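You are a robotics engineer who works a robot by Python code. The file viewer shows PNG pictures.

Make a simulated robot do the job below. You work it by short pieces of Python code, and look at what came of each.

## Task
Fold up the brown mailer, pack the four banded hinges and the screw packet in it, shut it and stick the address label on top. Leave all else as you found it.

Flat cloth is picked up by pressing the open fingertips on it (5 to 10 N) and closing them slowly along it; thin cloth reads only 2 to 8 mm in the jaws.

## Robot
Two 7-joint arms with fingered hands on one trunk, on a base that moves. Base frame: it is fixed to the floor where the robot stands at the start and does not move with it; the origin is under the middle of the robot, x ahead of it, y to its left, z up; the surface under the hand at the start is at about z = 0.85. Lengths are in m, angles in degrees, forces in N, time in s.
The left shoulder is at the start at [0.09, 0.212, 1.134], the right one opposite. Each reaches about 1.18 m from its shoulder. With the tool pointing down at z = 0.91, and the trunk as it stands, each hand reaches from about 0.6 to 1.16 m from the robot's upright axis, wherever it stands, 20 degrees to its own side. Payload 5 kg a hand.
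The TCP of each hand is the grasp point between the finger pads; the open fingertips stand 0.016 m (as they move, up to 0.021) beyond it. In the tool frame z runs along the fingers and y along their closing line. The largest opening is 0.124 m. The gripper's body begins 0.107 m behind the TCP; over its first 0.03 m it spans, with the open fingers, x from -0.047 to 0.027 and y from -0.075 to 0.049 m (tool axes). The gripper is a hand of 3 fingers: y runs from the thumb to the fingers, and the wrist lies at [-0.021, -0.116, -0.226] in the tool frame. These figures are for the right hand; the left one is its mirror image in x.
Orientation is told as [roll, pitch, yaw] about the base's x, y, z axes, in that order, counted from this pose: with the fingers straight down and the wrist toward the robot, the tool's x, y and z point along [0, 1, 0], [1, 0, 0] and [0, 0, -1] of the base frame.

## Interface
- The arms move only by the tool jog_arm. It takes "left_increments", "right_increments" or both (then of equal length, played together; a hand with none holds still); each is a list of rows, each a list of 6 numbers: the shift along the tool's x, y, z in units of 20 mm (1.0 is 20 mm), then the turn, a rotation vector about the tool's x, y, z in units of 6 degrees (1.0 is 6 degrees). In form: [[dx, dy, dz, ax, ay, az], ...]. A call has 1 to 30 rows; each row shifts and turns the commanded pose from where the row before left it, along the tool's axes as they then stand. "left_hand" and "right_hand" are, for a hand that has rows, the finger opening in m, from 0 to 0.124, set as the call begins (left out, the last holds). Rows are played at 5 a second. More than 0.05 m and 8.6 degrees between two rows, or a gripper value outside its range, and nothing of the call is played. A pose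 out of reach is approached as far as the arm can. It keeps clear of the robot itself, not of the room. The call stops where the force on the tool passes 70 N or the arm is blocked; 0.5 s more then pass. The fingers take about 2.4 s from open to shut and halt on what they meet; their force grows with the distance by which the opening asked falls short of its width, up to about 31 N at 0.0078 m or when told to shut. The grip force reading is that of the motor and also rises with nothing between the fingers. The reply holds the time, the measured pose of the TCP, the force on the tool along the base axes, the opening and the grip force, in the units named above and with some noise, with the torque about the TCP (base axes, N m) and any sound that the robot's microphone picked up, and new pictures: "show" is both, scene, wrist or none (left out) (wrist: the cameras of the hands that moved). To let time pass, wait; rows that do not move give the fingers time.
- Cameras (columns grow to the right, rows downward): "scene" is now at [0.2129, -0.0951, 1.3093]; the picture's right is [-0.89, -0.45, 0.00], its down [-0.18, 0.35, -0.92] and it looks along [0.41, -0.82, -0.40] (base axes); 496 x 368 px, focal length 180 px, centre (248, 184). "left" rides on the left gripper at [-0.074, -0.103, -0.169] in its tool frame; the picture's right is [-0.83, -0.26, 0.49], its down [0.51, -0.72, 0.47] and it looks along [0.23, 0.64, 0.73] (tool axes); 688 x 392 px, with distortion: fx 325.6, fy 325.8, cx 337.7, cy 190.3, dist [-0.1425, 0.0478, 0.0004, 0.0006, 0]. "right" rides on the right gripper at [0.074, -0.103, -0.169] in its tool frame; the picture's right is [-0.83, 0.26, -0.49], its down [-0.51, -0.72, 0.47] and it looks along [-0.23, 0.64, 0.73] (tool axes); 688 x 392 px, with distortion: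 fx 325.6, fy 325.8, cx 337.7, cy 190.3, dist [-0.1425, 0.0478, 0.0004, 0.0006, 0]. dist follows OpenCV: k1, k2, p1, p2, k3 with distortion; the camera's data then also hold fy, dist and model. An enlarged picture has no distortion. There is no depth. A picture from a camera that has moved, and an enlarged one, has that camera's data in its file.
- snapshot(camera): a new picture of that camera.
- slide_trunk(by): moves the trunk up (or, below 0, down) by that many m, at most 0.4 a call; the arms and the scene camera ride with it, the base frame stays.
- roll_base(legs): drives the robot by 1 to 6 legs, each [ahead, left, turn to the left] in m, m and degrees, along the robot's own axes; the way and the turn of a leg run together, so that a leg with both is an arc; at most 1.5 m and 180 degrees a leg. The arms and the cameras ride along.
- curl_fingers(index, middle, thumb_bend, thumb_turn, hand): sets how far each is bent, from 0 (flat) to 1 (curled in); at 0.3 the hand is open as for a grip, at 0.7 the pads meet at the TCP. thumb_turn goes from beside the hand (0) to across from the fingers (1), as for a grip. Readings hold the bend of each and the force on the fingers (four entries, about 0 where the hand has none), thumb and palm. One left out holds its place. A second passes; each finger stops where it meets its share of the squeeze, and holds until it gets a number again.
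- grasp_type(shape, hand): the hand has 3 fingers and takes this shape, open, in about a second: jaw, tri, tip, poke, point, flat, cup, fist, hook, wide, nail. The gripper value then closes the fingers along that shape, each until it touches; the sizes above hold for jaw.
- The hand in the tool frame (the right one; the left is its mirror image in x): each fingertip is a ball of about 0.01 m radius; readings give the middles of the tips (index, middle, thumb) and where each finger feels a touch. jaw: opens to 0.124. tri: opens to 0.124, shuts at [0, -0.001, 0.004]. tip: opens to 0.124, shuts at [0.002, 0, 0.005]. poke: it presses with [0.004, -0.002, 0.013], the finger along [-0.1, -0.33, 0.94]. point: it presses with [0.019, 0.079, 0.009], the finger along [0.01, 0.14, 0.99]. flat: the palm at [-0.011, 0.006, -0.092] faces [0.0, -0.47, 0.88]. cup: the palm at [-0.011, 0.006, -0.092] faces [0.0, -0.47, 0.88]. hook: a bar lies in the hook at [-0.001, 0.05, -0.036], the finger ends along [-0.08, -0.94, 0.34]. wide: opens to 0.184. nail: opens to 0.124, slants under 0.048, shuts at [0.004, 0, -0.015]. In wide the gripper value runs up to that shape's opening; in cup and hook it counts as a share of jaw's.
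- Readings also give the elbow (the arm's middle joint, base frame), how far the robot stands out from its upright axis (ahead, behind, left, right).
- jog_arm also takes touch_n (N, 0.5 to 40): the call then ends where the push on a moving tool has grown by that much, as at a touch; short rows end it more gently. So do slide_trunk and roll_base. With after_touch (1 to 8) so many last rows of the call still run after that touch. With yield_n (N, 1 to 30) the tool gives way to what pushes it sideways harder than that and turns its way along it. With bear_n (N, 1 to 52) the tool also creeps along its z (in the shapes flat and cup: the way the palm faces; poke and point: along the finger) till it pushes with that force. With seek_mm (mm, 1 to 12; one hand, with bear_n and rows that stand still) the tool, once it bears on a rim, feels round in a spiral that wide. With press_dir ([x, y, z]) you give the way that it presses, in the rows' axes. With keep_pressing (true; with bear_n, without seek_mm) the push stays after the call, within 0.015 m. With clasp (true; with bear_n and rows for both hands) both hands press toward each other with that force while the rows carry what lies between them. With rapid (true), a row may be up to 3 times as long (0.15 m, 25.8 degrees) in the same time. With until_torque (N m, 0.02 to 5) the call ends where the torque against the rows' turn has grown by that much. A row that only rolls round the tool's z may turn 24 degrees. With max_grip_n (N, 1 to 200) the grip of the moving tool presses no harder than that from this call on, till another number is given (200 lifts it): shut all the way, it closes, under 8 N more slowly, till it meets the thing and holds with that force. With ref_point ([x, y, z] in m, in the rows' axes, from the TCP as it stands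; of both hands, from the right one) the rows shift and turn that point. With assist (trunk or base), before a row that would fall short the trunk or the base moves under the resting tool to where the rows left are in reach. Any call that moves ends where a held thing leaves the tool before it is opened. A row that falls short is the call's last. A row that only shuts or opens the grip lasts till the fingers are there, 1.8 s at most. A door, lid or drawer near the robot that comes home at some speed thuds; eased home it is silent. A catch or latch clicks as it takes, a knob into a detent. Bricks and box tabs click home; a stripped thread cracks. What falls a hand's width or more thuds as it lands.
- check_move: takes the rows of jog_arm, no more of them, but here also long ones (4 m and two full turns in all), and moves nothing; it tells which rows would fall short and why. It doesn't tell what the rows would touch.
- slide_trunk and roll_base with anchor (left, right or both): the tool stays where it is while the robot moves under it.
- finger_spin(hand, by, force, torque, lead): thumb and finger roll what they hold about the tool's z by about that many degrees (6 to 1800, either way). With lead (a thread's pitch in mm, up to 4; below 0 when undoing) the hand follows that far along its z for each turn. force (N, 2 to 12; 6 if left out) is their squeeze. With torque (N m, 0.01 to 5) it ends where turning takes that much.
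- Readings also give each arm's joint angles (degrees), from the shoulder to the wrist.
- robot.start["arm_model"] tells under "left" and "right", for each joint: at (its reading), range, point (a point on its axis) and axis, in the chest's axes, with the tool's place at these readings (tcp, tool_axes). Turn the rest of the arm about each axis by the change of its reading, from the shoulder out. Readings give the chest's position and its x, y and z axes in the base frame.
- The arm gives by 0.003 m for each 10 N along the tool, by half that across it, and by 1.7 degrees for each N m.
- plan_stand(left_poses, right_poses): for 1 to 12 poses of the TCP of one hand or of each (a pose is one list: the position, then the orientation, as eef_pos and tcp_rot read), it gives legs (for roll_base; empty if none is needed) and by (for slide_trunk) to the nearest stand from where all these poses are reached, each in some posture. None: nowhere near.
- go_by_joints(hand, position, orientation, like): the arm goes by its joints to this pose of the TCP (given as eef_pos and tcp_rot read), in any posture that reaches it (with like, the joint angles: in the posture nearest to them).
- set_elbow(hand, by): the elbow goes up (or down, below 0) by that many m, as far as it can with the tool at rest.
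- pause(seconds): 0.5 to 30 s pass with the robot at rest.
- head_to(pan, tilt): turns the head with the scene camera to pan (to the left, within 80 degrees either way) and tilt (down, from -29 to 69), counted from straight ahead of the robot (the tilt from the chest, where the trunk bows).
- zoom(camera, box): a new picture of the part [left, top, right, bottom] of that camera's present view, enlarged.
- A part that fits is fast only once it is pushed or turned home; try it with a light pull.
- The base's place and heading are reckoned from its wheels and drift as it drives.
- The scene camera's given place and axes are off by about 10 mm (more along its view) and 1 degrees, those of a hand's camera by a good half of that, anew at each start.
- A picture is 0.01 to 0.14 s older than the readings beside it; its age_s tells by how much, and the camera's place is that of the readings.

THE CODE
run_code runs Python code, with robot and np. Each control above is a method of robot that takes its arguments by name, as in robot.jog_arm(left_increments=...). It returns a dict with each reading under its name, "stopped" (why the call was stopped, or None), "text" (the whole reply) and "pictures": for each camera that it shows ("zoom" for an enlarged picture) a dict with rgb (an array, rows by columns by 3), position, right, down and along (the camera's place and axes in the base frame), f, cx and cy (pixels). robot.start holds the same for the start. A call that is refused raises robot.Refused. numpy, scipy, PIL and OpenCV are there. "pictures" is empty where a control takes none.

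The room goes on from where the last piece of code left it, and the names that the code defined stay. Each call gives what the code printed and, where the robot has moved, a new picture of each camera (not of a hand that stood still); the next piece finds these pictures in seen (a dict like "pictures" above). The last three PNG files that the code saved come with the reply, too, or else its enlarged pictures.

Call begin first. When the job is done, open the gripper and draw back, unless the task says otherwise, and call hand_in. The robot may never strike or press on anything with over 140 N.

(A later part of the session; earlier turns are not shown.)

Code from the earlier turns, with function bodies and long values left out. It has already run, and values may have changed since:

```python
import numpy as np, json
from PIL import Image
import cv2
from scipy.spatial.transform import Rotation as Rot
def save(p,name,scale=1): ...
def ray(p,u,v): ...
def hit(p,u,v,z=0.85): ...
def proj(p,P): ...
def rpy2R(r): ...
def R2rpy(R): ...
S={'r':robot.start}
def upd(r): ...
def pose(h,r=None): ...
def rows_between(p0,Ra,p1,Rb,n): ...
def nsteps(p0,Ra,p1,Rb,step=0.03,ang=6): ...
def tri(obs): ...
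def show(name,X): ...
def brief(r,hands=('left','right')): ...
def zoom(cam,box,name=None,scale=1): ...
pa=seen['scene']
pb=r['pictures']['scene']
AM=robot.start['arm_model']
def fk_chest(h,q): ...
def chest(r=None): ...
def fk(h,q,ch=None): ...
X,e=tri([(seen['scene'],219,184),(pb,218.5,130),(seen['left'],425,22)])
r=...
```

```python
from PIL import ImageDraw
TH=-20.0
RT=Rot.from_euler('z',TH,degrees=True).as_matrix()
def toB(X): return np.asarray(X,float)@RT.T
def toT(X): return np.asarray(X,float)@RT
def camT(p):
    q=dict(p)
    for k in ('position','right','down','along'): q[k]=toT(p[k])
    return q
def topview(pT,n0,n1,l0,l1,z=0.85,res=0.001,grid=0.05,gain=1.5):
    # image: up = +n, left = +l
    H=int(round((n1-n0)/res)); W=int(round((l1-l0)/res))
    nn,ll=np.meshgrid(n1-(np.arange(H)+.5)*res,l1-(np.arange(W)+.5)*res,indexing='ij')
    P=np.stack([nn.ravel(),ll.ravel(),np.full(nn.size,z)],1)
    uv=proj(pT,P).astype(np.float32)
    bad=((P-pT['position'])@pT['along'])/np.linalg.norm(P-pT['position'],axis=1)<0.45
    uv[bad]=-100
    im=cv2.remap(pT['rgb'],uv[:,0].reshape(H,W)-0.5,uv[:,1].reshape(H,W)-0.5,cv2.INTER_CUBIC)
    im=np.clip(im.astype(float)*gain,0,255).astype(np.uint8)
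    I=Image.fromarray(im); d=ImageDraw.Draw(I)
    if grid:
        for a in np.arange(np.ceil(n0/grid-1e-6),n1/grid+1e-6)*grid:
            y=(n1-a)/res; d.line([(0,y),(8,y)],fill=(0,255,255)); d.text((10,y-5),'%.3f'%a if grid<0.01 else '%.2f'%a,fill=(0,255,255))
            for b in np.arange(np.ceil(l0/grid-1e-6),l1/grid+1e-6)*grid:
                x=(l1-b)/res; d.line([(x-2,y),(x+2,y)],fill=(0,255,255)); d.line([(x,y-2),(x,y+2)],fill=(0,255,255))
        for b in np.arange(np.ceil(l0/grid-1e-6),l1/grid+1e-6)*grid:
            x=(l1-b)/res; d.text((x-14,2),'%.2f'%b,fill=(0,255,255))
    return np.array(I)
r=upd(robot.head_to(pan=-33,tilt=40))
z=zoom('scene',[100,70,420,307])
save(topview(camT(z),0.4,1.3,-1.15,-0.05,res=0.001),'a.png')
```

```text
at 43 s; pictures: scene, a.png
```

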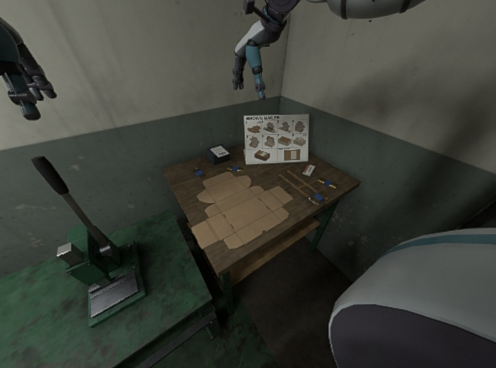

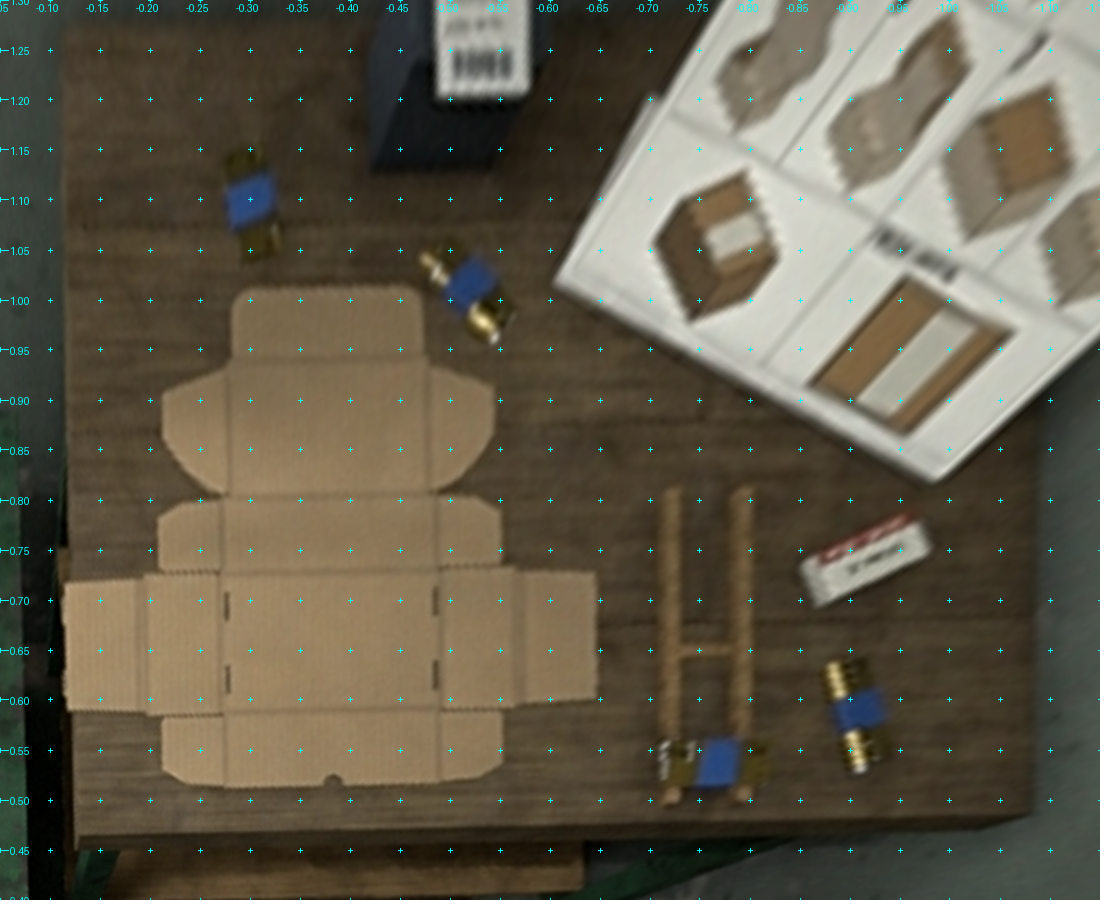

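```python
def cur(h,r=None):
    p,R=pose(h,r); return toT(p),RT.T@R
def ori(roll=0,pitch=0,yaw=0): return rpy2R([roll,pitch,yaw])
def st(r=None,hands=('left','right'),j=False):
    r=r or S['r']
    s='t=%.1f'%r['t']+(' STOP: %s'%r['stopped'] if r['stopped'] else '')
    for h in hands:
        p,R=cur(h,r)
        s+='\n  %s p=%s rpy=%s F=%s w=%.4f gf=%.1f'%(h[0],p.round(4).tolist(),R2rpy(R).round(1).tolist(),toT(r[h+'_force']).round(1).tolist(),r[h+'_grip_width'],r[h+'_grip_force'])
        if j: s+=' el=%s j=%s ff=%s'%(toT(r[h+'_elbow']).round(2).tolist(),np.round(r[h+'_joint angles']).tolist(),r[h+'_finger forces'])
    print(s)
KEYS=set(robot.start.keys())
def extra(r):
    for ln in r['text'].split('\n'):
        k=ln.split(':')[0]
        if k not in KEYS and 'joints allow a turn' not in ln and ln.strip(): print('   >',ln)
def path_rows(h,wps,step=0.03,ang=6,start=None):
    p,R=start or cur(h); rows=[]
    for w in wps:
        p1=np.array(w[0],float) if w[0] is not None else p; R1=w[1] if len(w)>1 and w[1] is not None else R
        n=w[2] if len(w)>2 else nsteps(p,R,p1,R1,step,ang)
        rows+=rows_between(p,R,p1,R1,n); p,R=p1,R1
    return rows
def play(h,rows,w=None,quiet=False,j=False,**kw):
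    r=None
    for i in range(0,len(rows),30):
        a={h+'_increments':[[float(x) for x in row] for row in rows[i:i+30]]}
        if w is not None and i==0: a[h+'_hand']=float(w)
        r=upd(robot.jog_arm(**a,**kw)); extra(r)
        if r['stopped']: break
    if not quiet: st(r,[h],j)
    return r
def go(h,p=None,R=None,w=None,step=0.03,ang=6,**kw):
    return play(h,path_rows(h,[(p,R)],step,ang),w,**kw)
def chk(h,wps):
    rows=path_rows(h,wps,0.1,20)
    c=robot.check_move(**{h+'_increments':[[float(x) for x in row] for row in rows[:30]]}); print(c['text'].split('\n'+h+' fingertips')[0]); return c
def base():
    x,y,t=S['r']['robot x, y, heading']; b=toT([x,y,0]); return b[0].round(4),b[1].round(4),round(t-TH,2)
st(j=True); print(base())
chk('right',[([0.88,-0.30,1.25],ori())])
r=go('right',[0.88,-0.30,1.25],ori(),j=True); print(r['stands out'])
```

```text
t=42.5
  l p=[0.7017, 0.0835, 1.4158] rpy=[-0.1, -0.1, 0.2] F=[0.0, -0.3, -0.6] w=0.1235 gf=0.0 el=[0.45, 0.45, 1.39] j=[101.0, 34.0, -56.0, 105.0, 64.0, -107.0, 58.0] ff=[0.0, 0.0, 0.0, 0.0, 0.1, 0.0]
  r p=[0.6938, -0.4089, 1.3808] rpy=[-0.3, -0.2, 0.4] F=[0.4, -0.3, -0.2] w=0.1239 gf=0.0 el=[0.17, -0.6, 1.63] j=[-10.0, 125.0, 27.0, 104.0, 102.0, -53.0, 35.0] ff=[0.0, 0.1, 0.0, 0.0, 0.1, 0.0]
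(np.float64(0.0275), np.float64(-0.0118), 0.2)
every row is in reach
t=44.9
  r p=[0.8812, -0.3008, 1.2491] rpy=[0.2, 0.0, -0.2] F=[-1.0, -1.5, -0.1] w=0.1240 gf=0.0 el=[0.37, -0.51, 1.57] j=[-44.0, 141.0, 45.0, 83.0, 96.0, -44.0, 42.0] ff=[0.0, 0.0, 0.0, 0.0, 0.1, 0.0]
[0.95, 0.26, 0.549, 0.59]
at 45 s; pictures: scene, right
```

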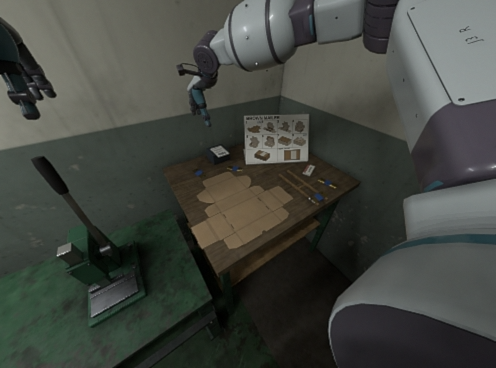

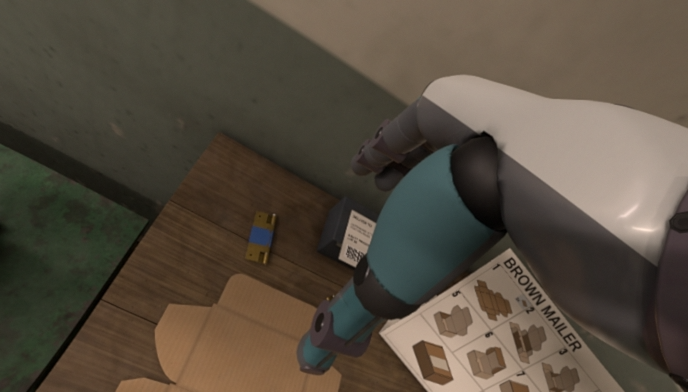

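```python
r=upd(robot.roll_base(legs=[[0.0,-0.18,0]])); st(j=True); extra(r); print(base(),r['stands out'])
r=upd(robot.head_to(pan=-80,tilt=30)); a=r['pictures']['scene']
r=upd(robot.head_to(pan=-80,tilt=65)); b=r['pictures']['scene']
r=upd(robot.head_to(pan=0,tilt=69)); c=r['pictures']['scene']
save(np.hstack([a['rgb'],b['rgb'],c['rgb']]),'a.png',1.2)
r=upd(robot.head_to(pan=-18,tilt=45))
```

```text
t=47.3
  l p=[0.7028, -0.097, 1.4139] rpy=[-0.2, -0.1, -0.0] F=[-0.0, 0.3, -0.1] w=0.1236 gf=0.0 el=[0.45, 0.27, 1.39] j=[101.0, 34.0, -56.0, 105.0, 64.0, -107.0, 58.0] ff=[0.0, 0.0, 0.0, 0.1, 0.1, 0.1]
  r p=[0.8818, -0.4833, 1.2491] rpy=[0.1, 0.0, -0.4] F=[-1.1, 0.3, -0.6] w=0.1240 gf=0.1 el=[0.37, -0.69, 1.57] j=[-44.0, 141.0, 45.0, 83.0, 96.0, -44.0, 42.0] ff=[0.1, 0.1, 0.0, 0.1, 0.0, 0.1]
(np.float64(0.0282), np.float64(-0.1881), 0.0) [0.95, 0.26, 0.552, 0.588]
at 53 s; pictures: scene, right, left, a.png
```

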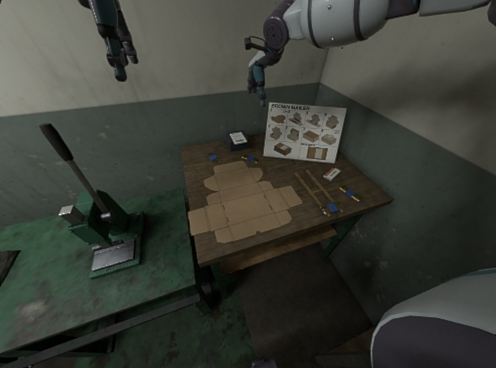

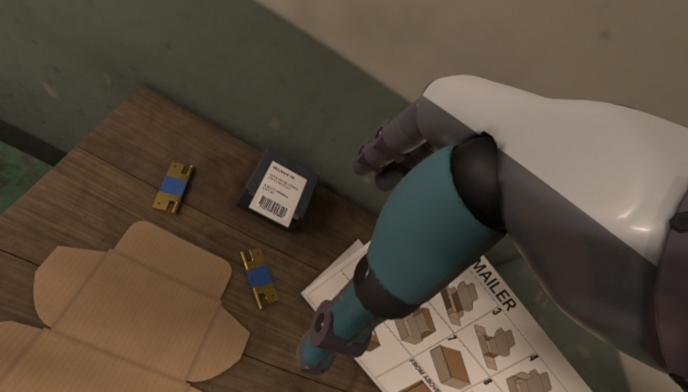

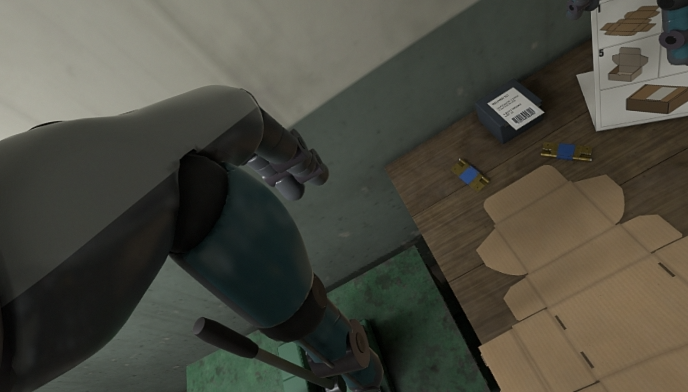

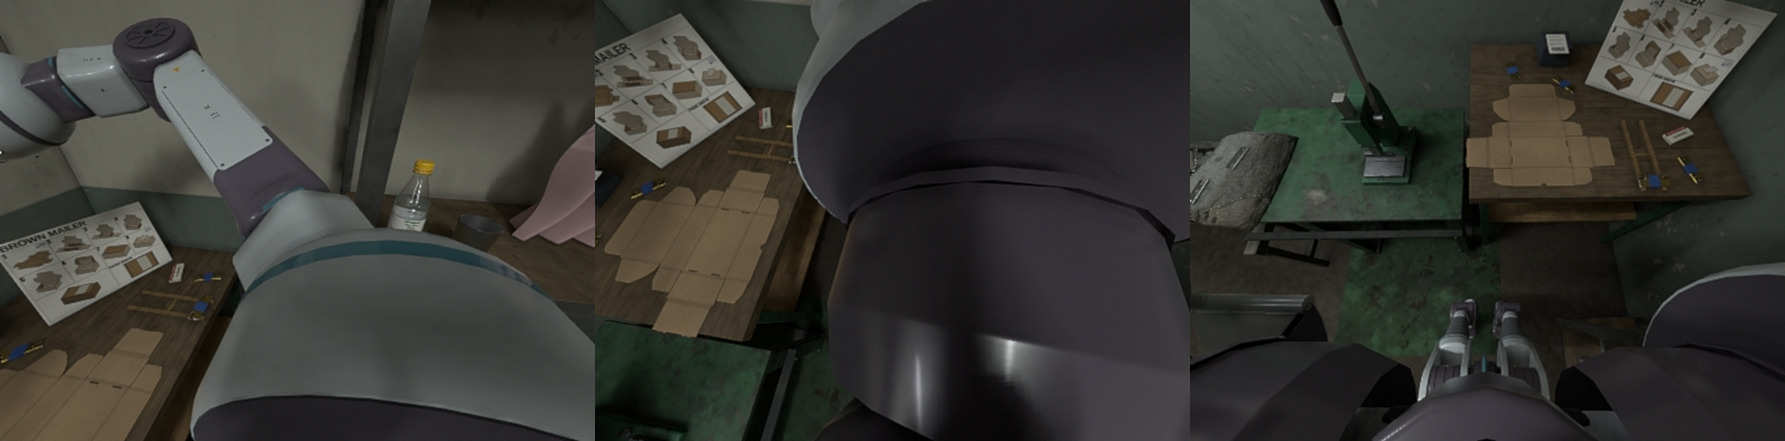

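```python
r=go('left',[0.72,-0.15,1.40],ori(),j=True)
r=upd(robot.slide_trunk(by=-0.10)); st(j=True); print(r['chest position'],r['chest axes'])
chk('right',[([0.70,-0.48,1.08],ori())])
r=go('right',[0.70,-0.48,1.08],ori(),j=True)
```

```text
t=55.0
  l p=[0.7189, -0.151, 1.3978] rpy=[-0.1, -0.1, -0.0] F=[0.9, -1.2, -0.4] w=0.1236 gf=0.0 el=[0.46, 0.24, 1.42] j=[105.0, 31.0, -65.0, 102.0, 65.0, -102.0, 62.0] ff=[0.0, 0.1, 0.1, 0.0, 0.0, 0.0]
t=56.8
  l p=[0.7189, -0.1501, 1.3019] rpy=[0.1, 0.0, 0.1] F=[0.3, 0.1, 0.4] w=0.1236 gf=0.0 el=[0.53, 0.22, 1.26] j=[112.0, 27.0, -50.0, 109.0, 59.0, -115.0, 62.0] ff=[0.0, 0.0, 0.1, 0.0, 0.0, 0.0]
  r p=[0.8784, -0.4863, 1.1509] rpy=[0.3, 0.0, -0.5] F=[-0.3, -0.2, -0.3] w=0.1240 gf=0.0 el=[0.39, -0.71, 1.49] j=[-22.0, 138.0, 40.0, 92.0, 93.0, -44.0, 48.0] ff=[0.0, 0.0, 0.0, 0.0, 0.0, 0.0]
[0.0028, -0.2055, 1.2698] [[0.8494, -0.3092, -0.4277], [0.3421, 0.9397, 0.0002], [0.4018, -0.1465, 0.9039]]
every row is in reach
t=58.7
  r p=[0.7039, -0.48, 1.0779] rpy=[-0.3, -0.2, -0.1] F=[0.1, 0.5, 0.4] w=0.1240 gf=0.0 el=[0.29, -0.8, 1.45] j=[-14.0, 122.0, 35.0, 123.0, 69.0, -50.0, 69.0] ff=[0.0, 0.1, 0.0, 0.1, 0.1, 0.0]
at 59 s; pictures: scene, right, left
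```

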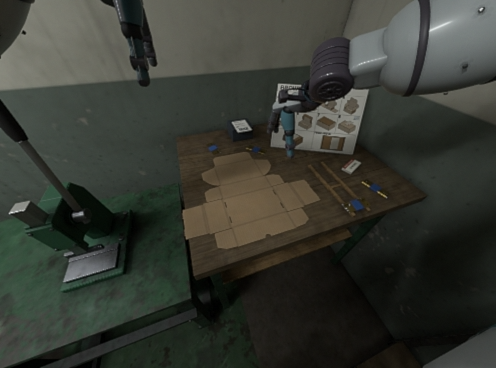

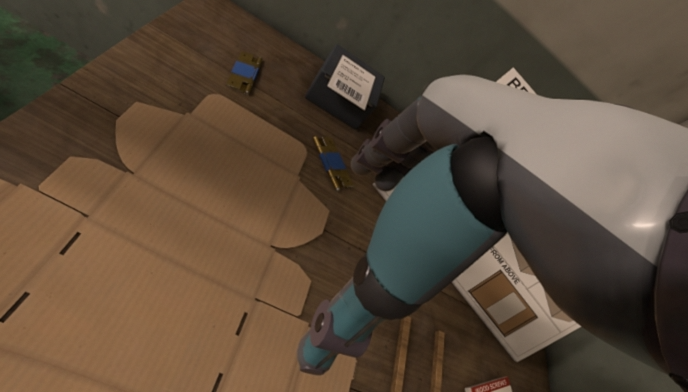

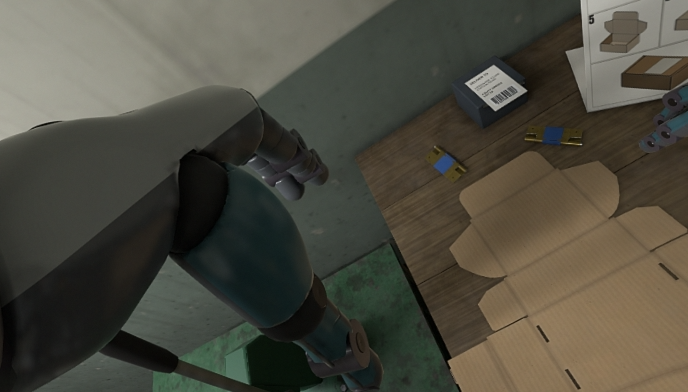

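```python
VIEWS=[]
def grab(cam,boxes=None):
    if boxes is None:
        boxes={'right':[[0,0,344,196],[0,196,344,392]],'left':[[344,0,688,196],[344,196,688,392]]}[cam]
    zs=[camT(zoom(cam,b)) for b in boxes]
    VIEWS.append((cam,zs)); return zs
zs=grab('right'); zl=grab('left')
zoom('right',[180,200,340,330],'a.png',1.5)
zoom('right',[20,80,200,240],'b.png',1.5)
z=zoom('scene',[175,185,265,255],'c.png',2)
print(zs[0]['rgb'].shape,zs[0]['f'],z['f'])
```

```text
(389, 688, 3) 578.3 945.4
at 59 s; pictures: a.png, b.png, c.png
```

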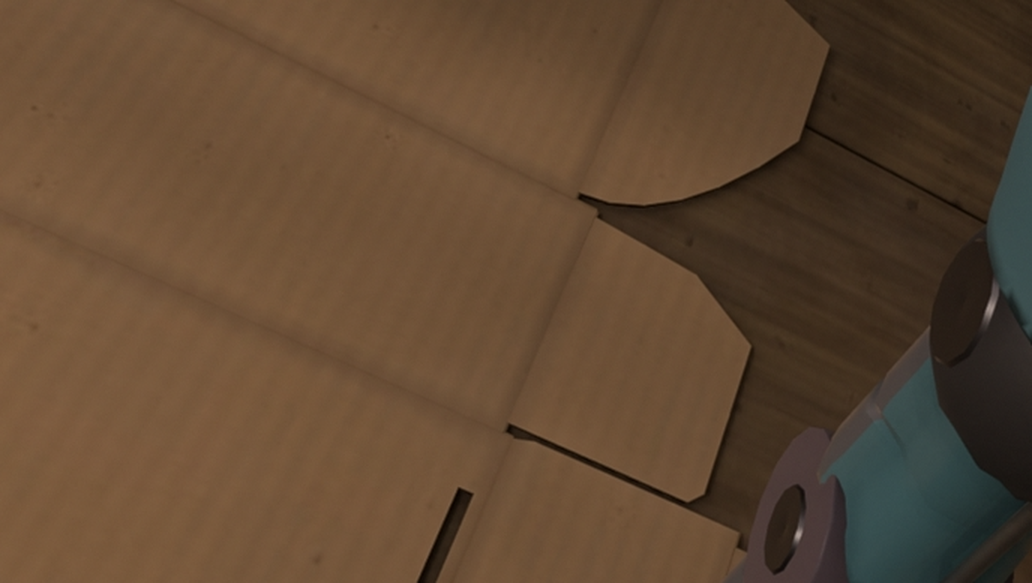

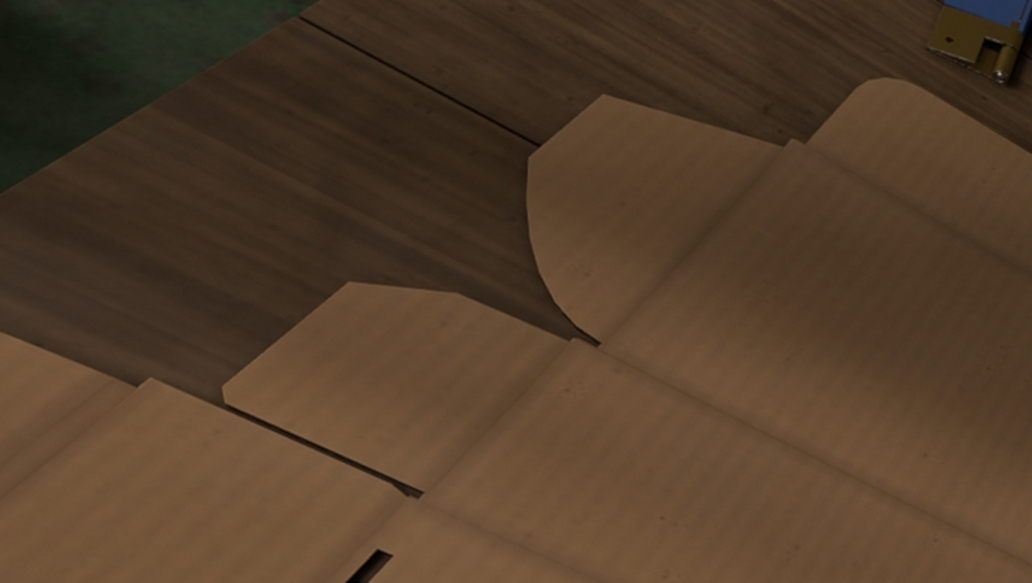

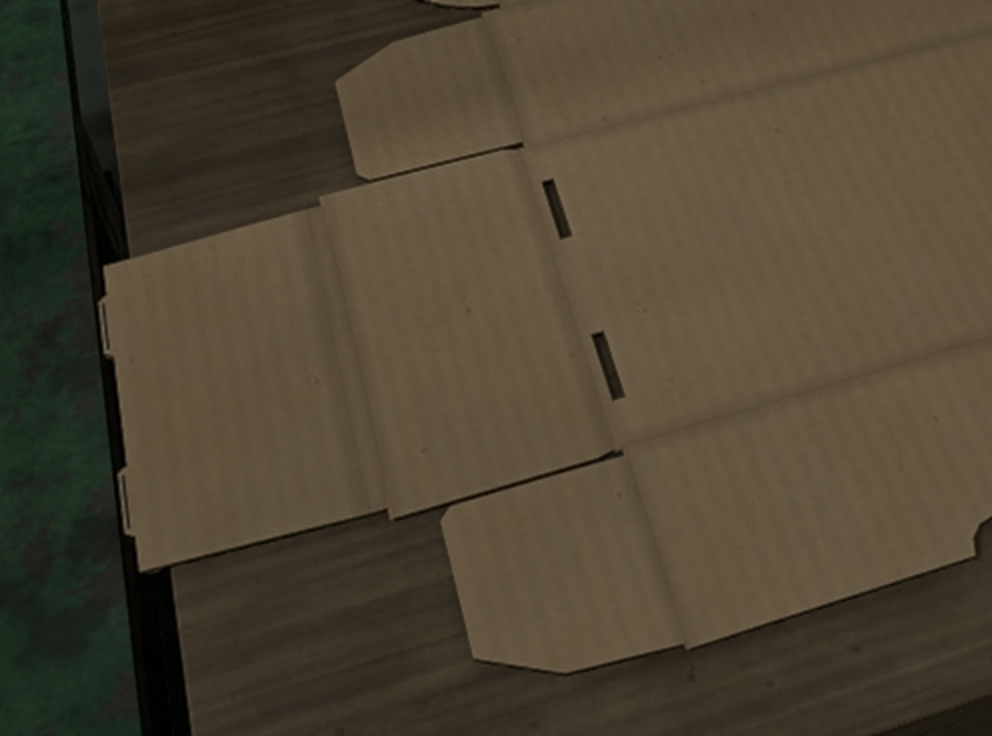

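```python
for p,o in [([0.62,-0.50,1.08],(0,0,0)),([0.62,-0.46,1.05],(0,0,35)),([0.72,-0.55,1.05],(20,-15,30)),([0.70,-0.44,1.10],(0,10,-25))]:
    c=robot.check_move(right_increments=[[float(x) for x in row] for row in path_rows('right',[(p,ori(*o))],0.1,20)])
    if not c['text'].startswith('every'): print(p,o,c['text']); continue
    r=go('right',p,ori(*o),j=True)
    r=upd(robot.pause(seconds=0.5))
    grab('right')
```

```text
t=59.8
  r p=[0.6216, -0.5006, 1.0796] rpy=[0.1, 0.0, -0.0] F=[-0.1, -0.4, -0.7] w=0.1240 gf=0.1 el=[0.22, -0.84, 1.4] j=[-5.0, 111.0, 30.0, 134.0, 67.0, -57.0, 67.0] ff=[0.0, 0.0, 0.0, 0.0, 0.0, 0.1]
t=62.0
  r p=[0.6167, -0.4574, 1.0501] rpy=[0.2, 0.0, 35.3] F=[0.2, 0.5, 0.1] w=0.1240 gf=0.1 el=[0.23, -0.84, 1.4] j=[-9.0, 112.0, 29.0, 129.0, 86.0, -37.0, 22.0] ff=[0.1, 0.1, 0.0, 0.0, 0.0, 0.0]
t=64.6
  r p=[0.7202, -0.5493, 1.0513] rpy=[19.5, -15.1, 30.1] F=[-0.1, -0.1, 0.8] w=0.1240 gf=0.0 el=[0.22, -0.86, 1.31] j=[-28.0, 104.0, 43.0, 105.0, 136.0, -31.0, -28.0] ff=[0.1, 0.1, 0.0, 0.0, 0.0, 0.1]
t=68.3
  r p=[0.7013, -0.4417, 1.099] rpy=[0.3, 10.4, -25.2] F=[0.8, -0.4, 0.4] w=0.1240 gf=0.1 el=[0.34, -0.71, 1.53] j=[-12.0, 138.0, 33.0, 118.0, 88.0, -58.0, 90.0] ff=[0.0, 0.0, 0.0, 0.0, 0.0, 0.0]
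at 69 s; pictures: scene, right, 073_zoom.png, 077_zoom.png, 078_zoom.png
```

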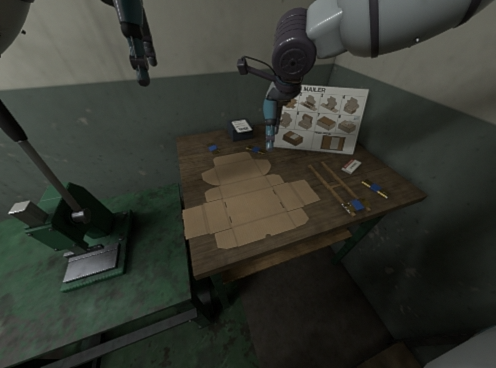

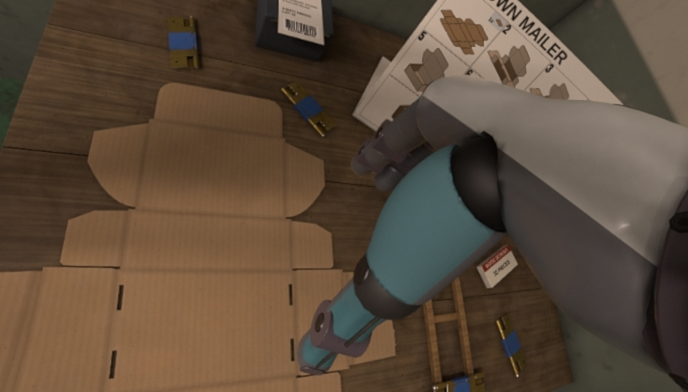

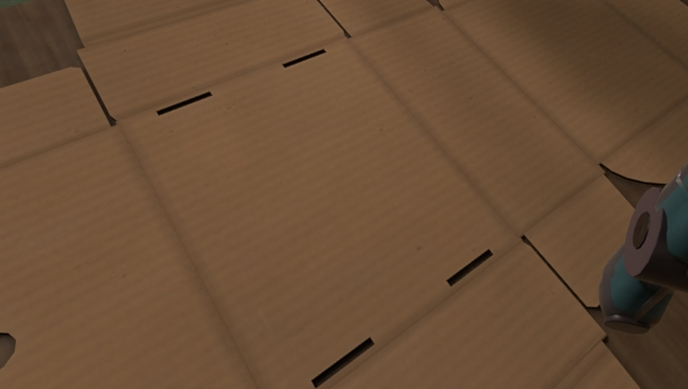

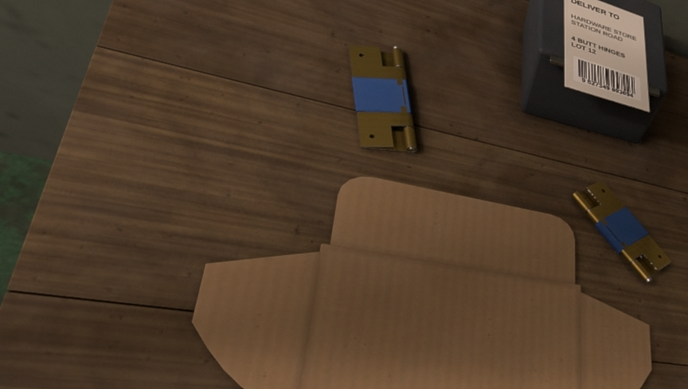

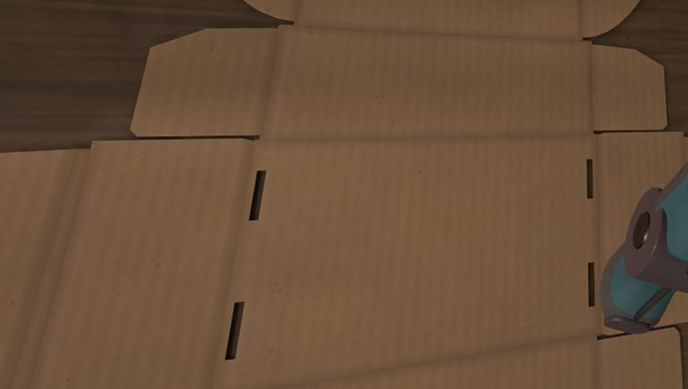

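```python
r=go('right',[0.76,-0.62,1.15],ori(),j=True)
r=upd(robot.set_elbow(hand='left',by=0.25)); st(j=True); extra(r)
for p,o in [([0.70,-0.27,1.12],(0,0,0)),([0.62,-0.25,1.08],(0,0,0)),([0.62,-0.30,1.05],(0,0,-35)),([0.72,-0.22,1.05],(-20,-15,-30)),([0.70,-0.32,1.10],(0,10,25))]:
    c=robot.check_move(left_increments=[[float(x) for x in row] for row in path_rows('left',[(p,ori(*o))],0.1,20)])
    if not c['text'].startswith('every'): print(p,o,c['text']); continue
    r=go('left',p,ori(*o),j=True)
    r=upd(robot.pause(seconds=0.5))
    grab('left')
save(np.zeros((8,8,3),np.uint8),'a.png')
```

```text
t=70.8
  r p=[0.7587, -0.6215, 1.1477] rpy=[-0.4, 0.1, -0.0] F=[-0.1, 0.4, 0.3] w=0.1240 gf=0.0 el=[0.24, -0.83, 1.43] j=[-8.0, 116.0, 33.0, 106.0, 87.0, -50.0, 39.0] ff=[0.0, 0.0, 0.0, 0.1, 0.1, 0.0]
t=73.3
  l p=[0.7216, -0.1499, 1.299] rpy=[0.2, 0.2, -0.0] F=[-0.5, -0.2, 0.8] w=0.1236 gf=0.2 el=[0.42, 0.27, 1.5] j=[153.0, 36.0, -102.0, 109.0, 87.0, -79.0, 73.0] ff=[0.0, 0.0, 0.0, 0.1, 0.0, 0.0]
  r p=[0.759, -0.6215, 1.1473] rpy=[-0.4, 0.2, -0.1] F=[-0.0, 0.1, -0.4] w=0.1240 gf=0.0 el=[0.25, -0.83, 1.43] j=[-9.0, 116.0, 34.0, 106.0, 87.0, -51.0, 39.0] ff=[0.1, 0.0, 0.1, 0.0, 0.1, 0.0]
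t=76.1
  l p=[0.6988, -0.2681, 1.1224] rpy=[-0.3, 0.0, 0.1] F=[-0.2, 0.3, 0.0] w=0.1236 gf=0.0 el=[0.5, 0.18, 1.45] j=[142.0, 23.0, -108.0, 114.0, 72.0, -74.0, 95.0] ff=[0.0, 0.0, 0.1, 0.1, 0.0, 0.0]
t=77.9
  l p=[0.6207, -0.2508, 1.0819] rpy=[0.1, -0.2, 0.1] F=[-0.1, 1.1, -0.8] w=0.1236 gf=0.0 el=[0.5, 0.19, 1.45] j=[143.0, 25.0, -110.0, 126.0, 68.0, -77.0, 106.0] ff=[0.0, 0.0, 0.0, 0.1, 0.0, 0.0]
t=80.1
  l p=[0.6207, -0.3003, 1.0487] rpy=[0.0, -0.1, -35.3] F=[-0.8, -0.3, 0.5] w=0.1236 gf=0.0 el=[0.51, 0.2, 1.41] j=[137.0, 27.0, -111.0, 123.0, 63.0, -54.0, 74.0] ff=[0.0, 0.1, 0.0, 0.0, 0.1, 0.1]
t=82.2
  l p=[0.7205, -0.2175, 1.0466] rpy=[-19.7, -14.9, -30.5] F=[-0.2, 0.9, -0.1] w=0.1236 gf=0.0 el=[0.44, 0.34, 1.32] j=[127.0, 46.0, -110.0, 118.0, 55.0, -28.0, 69.0] ff=[0.0, 0.0, 0.0, 0.1, 0.0, 0.0]
t=85.5
  l p=[0.6995, -0.3234, 1.0993] rpy=[-0.4, 10.1, 25.0] F=[0.1, -0.4, 0.1] w=0.1236 gf=0.3 el=[0.54, 0.09, 1.42] j=[136.0, 13.0, -103.0, 101.0, 83.0, -88.0, 112.0] ff=[0.0, 0.0, 0.0, 0.0, 0.1, 0.1]
at 86 s; pictures: scene, right, left, a.png
```

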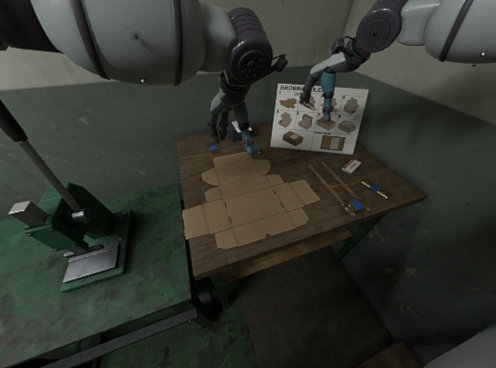

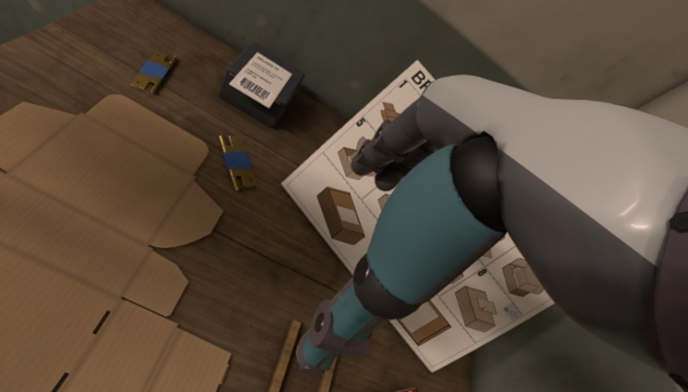

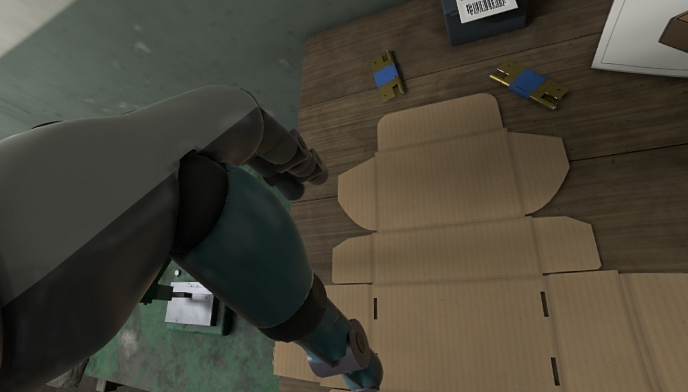

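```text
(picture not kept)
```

```python
VIEWS.append(('scene',[camT(zoom('scene',b)) for b in ([175,145,285,227],[175,195,285,277],[255,145,365,227],[255,180,365,262])]))
RES=0.0005; N0,N1,L0,L1=0.46,1.26,-0.75,-0.10
H=int(round((N1-N0)/RES)); W=int(round((L1-L0)/RES))
nn,ll=np.meshgrid(N1-(np.arange(H)+.5)*RES,L1-(np.arange(W)+.5)*RES,indexing='ij')
PG=np.stack([nn.ravel(),ll.ravel(),np.full(nn.size,0.852)],1)
def rect(zs):
    out=np.zeros((H,W),np.float32); m=np.zeros((H,W),bool)
    for z in zs:
        uv=proj(z,PG).astype(np.float32); h,w=z['rgb'].shape[:2]
        ok=((uv[:,0]>2)&(uv[:,0]<w-2)&(uv[:,1]>2)&(uv[:,1]<h-2)&((PG-z['position'])@z['along']>0.05)).reshape(H,W)
        g=cv2.cvtColor(z['rgb'],cv2.COLOR_RGB2GRAY).astype(np.float32)
        im=cv2.remap(g,uv[:,0].reshape(H,W)-.5,uv[:,1].reshape(H,W)-.5,cv2.INTER_CUBIC)
        out[ok&~m]=im[ok&~m]; m|=ok
    return out,m
RECT=[rect(zs) for c,zs in VIEWS]
print([c for c,_ in VIEWS])
th=[cv2.resize(np.clip(a*1.6,0,255).astype(np.uint8),None,fx=0.25,fy=0.25,interpolation=cv2.INTER_AREA) for a,m in RECT]
while len(th)%5: th.append(th[0]*0)
save(np.vstack([np.hstack(th[i:i+5]) for i in range(0,len(th),5)]),'a.png')
```

```text
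['right', 'left', 'right', 'right', 'right', 'right', 'left', 'left', 'left', 'left', 'left', 'scene']
at 86 s; pictures: a.png
```

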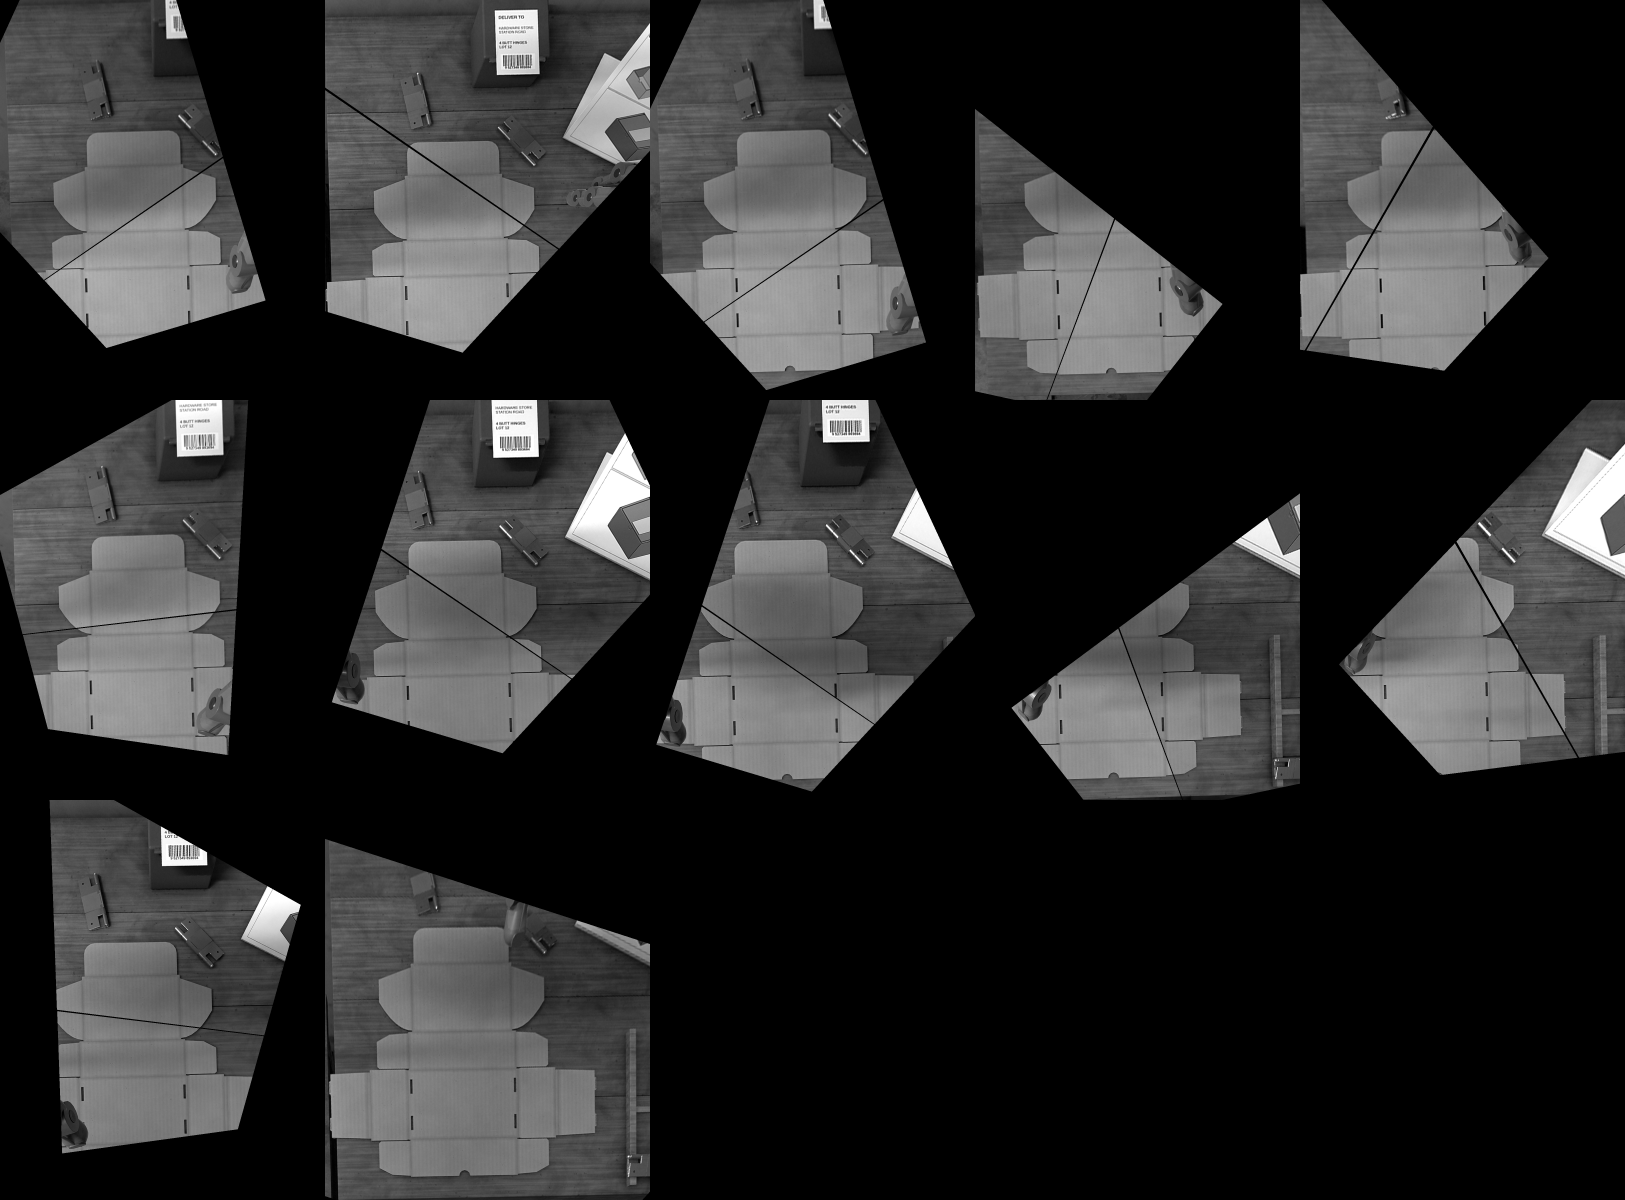

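```python
from scipy.optimize import least_squares
from scipy.sparse import lil_matrix
def fill(a,m):
    mm=cv2.morphologyEx(m.astype(np.uint8),cv2.MORPH_CLOSE,np.ones((15,15),np.uint8))>0
    f=cv2.GaussianBlur(a*m,(0,0),3)/np.maximum(cv2.GaussianBlur(m.astype(np.float32),(0,0),3),1e-3)
    return np.where(m,a,f).astype(np.float32),mm
RF=[fill(*x) for x in RECT]
G=[cv2.GaussianBlur(np.log(np.maximum(a,5)),(0,0),1.2) for a,m in RF]
ref=len(VIEWS)-1
mk=cv2.erode(RF[ref][1].astype(np.uint8),np.ones((61,61),np.uint8)); mk[:480]=0; mk[:,1150:]=0; mk[:,:10]=0
pts=cv2.goodFeaturesToTrack(G[ref],150,0.004,22,mask=mk,blockSize=9)[:,0]
print(len(pts))
hw=22; sr=70
tracks=[]
for (x,y) in pts.astype(int):
    if x<hw or y<hw or x>W-hw-1 or y>H-hw-1: continue
    T=G[ref][y-hw:y+hw+1,x-hw:x+hw+1]; ob={ref:(x,y)}
    for v in range(ref):
        x0,y0,x1,y1=max(0,x-hw-sr),max(0,y-hw-sr),min(W,x+hw+sr+1),min(H,y+hw+sr+1)
        c=cv2.matchTemplate(G[v][y0:y1,x0:x1],T,cv2.TM_CCOEFF_NORMED)
        _,mx,_,(i,j)=cv2.minMaxLoc(c)
        if mx<0.9 or i in(0,c.shape[1]-1) or j in (0,c.shape[0]-1): continue
        dx=(c[j,i-1]-c[j,i+1])/(2*(c[j,i-1]-2*mx+c[j,i+1])); dy=(c[j-1,i]-c[j+1,i])/(2*(c[j-1,i]-2*mx+c[j+1,i]))
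        X,Y=x0+i+hw+dx,y0+j+hw+dy
        if not RF[v][1][int(Y)-hw:int(Y)+hw,int(X)-hw:int(X)+hw].all(): continue
        ob[v]=(X,Y)
    if len(ob)>=4: tracks.append(ob)
print(len(tracks),sum(len(t) for t in tracks))
def px2P(x,y): return np.array([N1-(y+.5)*RES,L1-(x+.5)*RES,0.852])
# tool-fixed frame for each view: mean camera frame of the un-zoomed camera is unknown, so use first zoom's frame
def frame(z): return np.stack([z['right'],z['down'],z['along']],1)
OB=[(k,v,px2P(*xy)) for k,t in enumerate(tracks) for v,xy in t.items()]
ok_=np.array([k for k,v,P in OB]); ov=np.array([v for k,v,P in OB])
VO=np.array([zs[0]['position'] for c,zs in VIEWS]); VF=np.array([frame(zs[0]) for c,zs in VIEWS])
od=np.array([P-VO[v] for k,v,P in OB]); od/=np.linalg.norm(od,axis=1)[:,None]
ci={'left':0,'right':1,'scene':2}; vc=np.array([ci[c] for c,_ in VIEWS]); nv=len(VIEWS); nt=len(tracks)
def resid(x,wt):
    C=x[:18].reshape(3,6); V=x[18:18+6*nv].reshape(nv,6); X=x[18+6*nv:].reshape(nt,3)
    t=np.einsum('vij,vj->vi',VF,C[vc,:3])+V[:,:3]; rv=np.einsum('vij,vj->vi',VF,C[vc,3:])+V[:,3:]
    d=Rot.from_rotvec(rv[ov]).apply(od); e=X[ok_]-(VO+t)[ov]
    e=e-d*(e*d).sum(1)[:,None]
    return np.concatenate([(e*wt[:,None]).ravel()/0.0003,(V[:,:3]/0.0004).ravel(),(V[:,3:]/np.radians(0.08)).ravel(),(C[:,:3]/0.008).ravel(),(C[:,3:]/np.radians(0.8)).ravel()])
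x=np.concatenate([np.zeros(18+6*nv),np.array([px2P(*t[ref]) for t in tracks]).ravel()])
wt=np.ones(len(OB))
for it,thr in enumerate([0.008,0.003,0.0015,0.001,0.001]):
    s=least_squares(resid,x,args=(wt,),loss='soft_l1',x_scale=0.001,max_nfev=30); x=s.x
    e=np.linalg.norm(resid(x,np.ones(len(OB)))[:3*len(OB)].reshape(-1,3),axis=1)*0.0003
    wt=(e<thr).astype(float)+1e-3; print(it,(e<thr).mean().round(2),np.median(e).round(5))
C=x[:18].reshape(3,6); print((C[:,:3]*1000).round(1),np.degrees(C[:,3:]).round(2))
V=x[18:18+6*nv].reshape(nv,6); print((V[:,:3]*1000).round(1).tolist(),np.degrees(V[:,3:]).round(2).tolist())
XP=x[18+6*nv:].reshape(nt,3)
I=Image.fromarray(np.clip(RF[ref][0]*1.6,0,255).astype(np.uint8)).convert('RGB'); d=ImageDraw.Draw(I)
for k,t in enumerate(tracks):
    if (wt[ok_==k]>0.5).sum()>=4:
        a,b=t[ref]; d.ellipse([a-3,b-3,a+3,b+3],fill=(255,0,0)); d.text((a+4,b-10),'%.1f'%((XP[k,2]-0.85)*1000),fill=(255,255,0))
I.crop((0,450,1200,1600)).save('a.png')
```

```text
150
75 575
0 0.98 0.00021
1 0.96 0.0002
2 0.95 0.00019
3 0.94 0.00019
4 0.93 0.00019
[[ 2.9  2.3 -1.7]
 [-2.4 10.  -8.1]
 [ 0.4 -0.5  6.4]] [[-0.    0.17 -0.69]
 [-0.14 -0.76 -0.25]
 [-0.98  0.02 -1.03]]
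[[-0.2, -0.7, -0.2], [-1.0, 0.0, 0.2], [-0.5, -0.4, 0.7], [0.7, 1.1, 1.2], [-0.3, 0.8, -0.2], [0.1, 0.2, -0.3], [-0.2, -0.3, 0.4], [1.1, -0.1, -1.2], [0.3, -0.0, 0.1], [0.1, 0.2, -0.9], [0.1, -0.1, 0.1], [0.0, -0.0, -0.0]] [[-0.03, 0.05, -0.0], [-0.2, 0.02, -0.01], [-0.07, 0.05, 0.01], [0.05, -0.02, -0.0], [0.06, 0.02, -0.07], [0.03, -0.02, 0.08], [0.02, 0.02, -0.1], [0.03, 0.06, 0.03], [-0.01, -0.03, -0.05], [0.06, -0.05, 0.06], [-0.02, -0.07, 0.15], [-0.0, 0.01, 0.0]]
at 86 s; pictures: a.png
```

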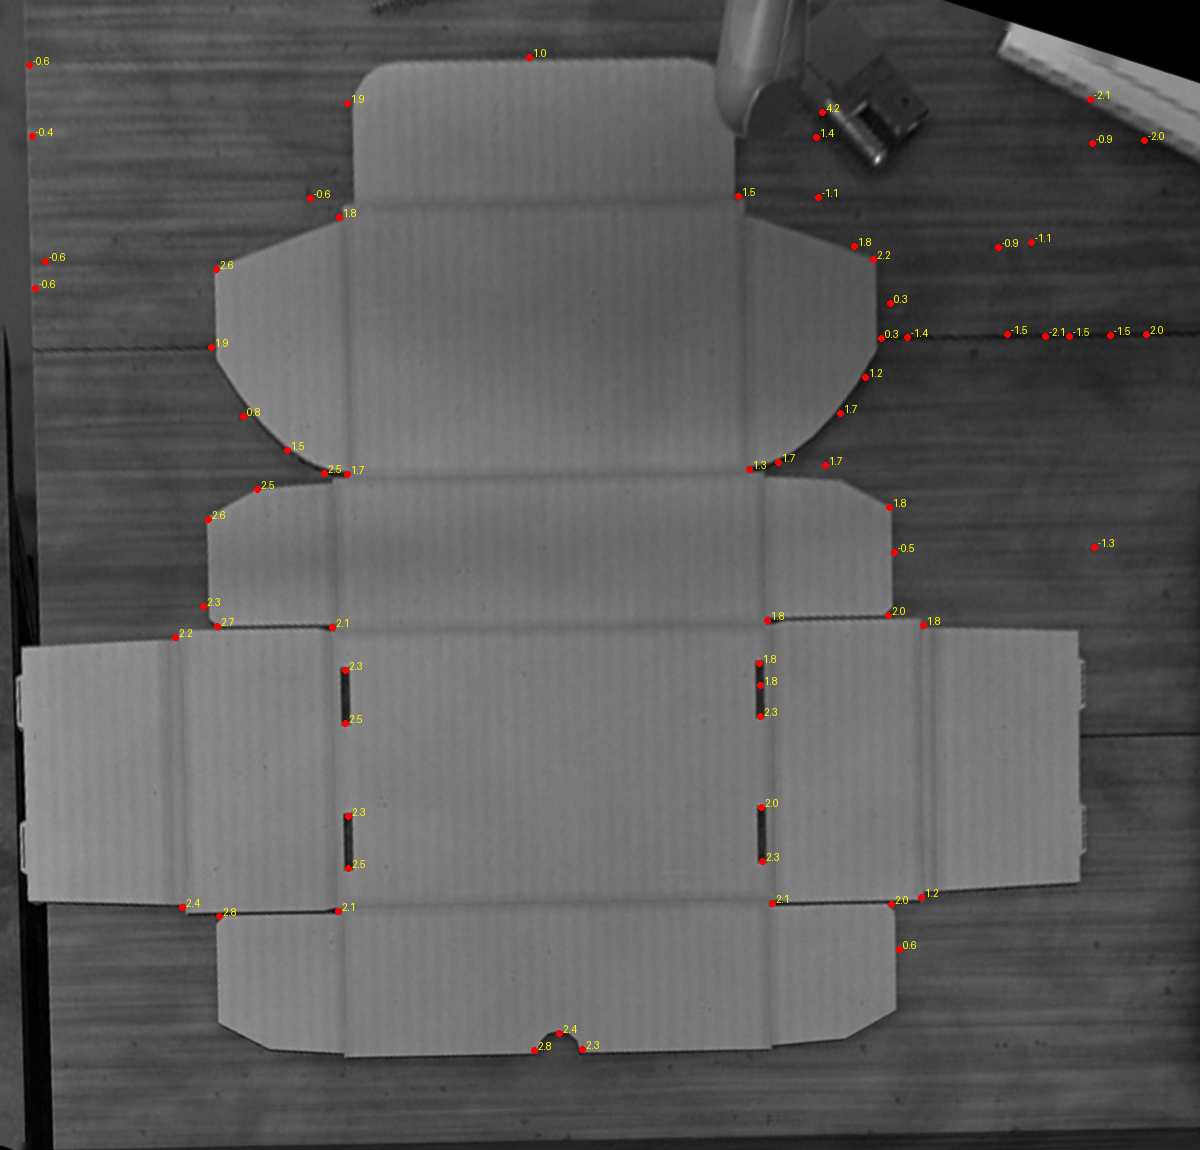

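```python
CAL={}
def camframe(cam):
    return frame(camT(robot.snapshot(camera=cam)['pictures'][cam]))
for cam,box in (('left',[344,0,688,196]),('right',[0,0,344,196]),('scene',[175,145,285,227])):
    Fz=frame(camT(zoom(cam,box))); Fc=camframe(cam)
    CAL[cam]=(Fc.T@Fz@C[ci[cam],:3],Fc.T@Fz@C[ci[cam],3:]); print(cam,(CAL[cam][0]*1000).round(1),np.degrees(CAL[cam][1]).round(2))
def fix(pT,cam,Fc=None):
    Fc=frame(pT) if Fc is None else Fc
    q=dict(pT); Rr=Rot.from_rotvec(Fc@CAL[cam][1]); q['position']=pT['position']+Fc@CAL[cam][0]
    for k in ('right','down','along'): q[k]=Rr.apply(pT[k])
    return q
def snap(cam):
    r=robot.snapshot(camera=cam); return fix(camT(r['pictures'][cam]),cam)
def zm(cam,box,name=None,scale=1,gain=1.4):
    Fc=camframe(cam); z=fix(camT(zoom(cam,box)),cam,Fc)
    if name: save(np.clip(z['rgb']*gain,0,255).astype(np.uint8),name,scale)
    return z
def zat(cam,P,size,name=None,scale=1,gain=1.4):
    # zoom on a T-frame point; size = width of view in m
    p=snap(cam); u,v=proj(p,P)[0]; d=(np.array(P)-p['position'])@p['along']
    h,w=p['rgb'].shape[:2]; a=min(size/2/d*p['f'],w/2); b=a*h/w
    u=np.clip(u,a,w-a); v=np.clip(v,b,h-b)
    return zm(cam,[u-a,v-b,u+a,v+b],name,scale,gain)
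z=zm('scene',[175,145,335,270])
save(topview(z,0.46,1.03,-0.67,-0.09,z=0.852,res=0.0005),'a.png')
r=upd(robot.grasp_type(shape='nail',hand='right')); print(r['right_fingertips'],r['right_bend'],r['right_grip_width'])
```

```text
left [ 2.9  2.3 -1.7] [-0.    0.17 -0.69]
right [-2.4 10.  -8.1] [-0.14 -0.76 -0.25]
scene [ 0.4 -0.5  6.4] [-0.98  0.02 -1.03]
[[0.0001, 0.0706, 0.0031], [-0.0135, -0.0047, -0.0497], [-0.0002, -0.0722, 0.0023]] [0.31, 0.9, 0.3, 0.97] 0.1161
at 87 s; pictures: scene, right, a.png
```

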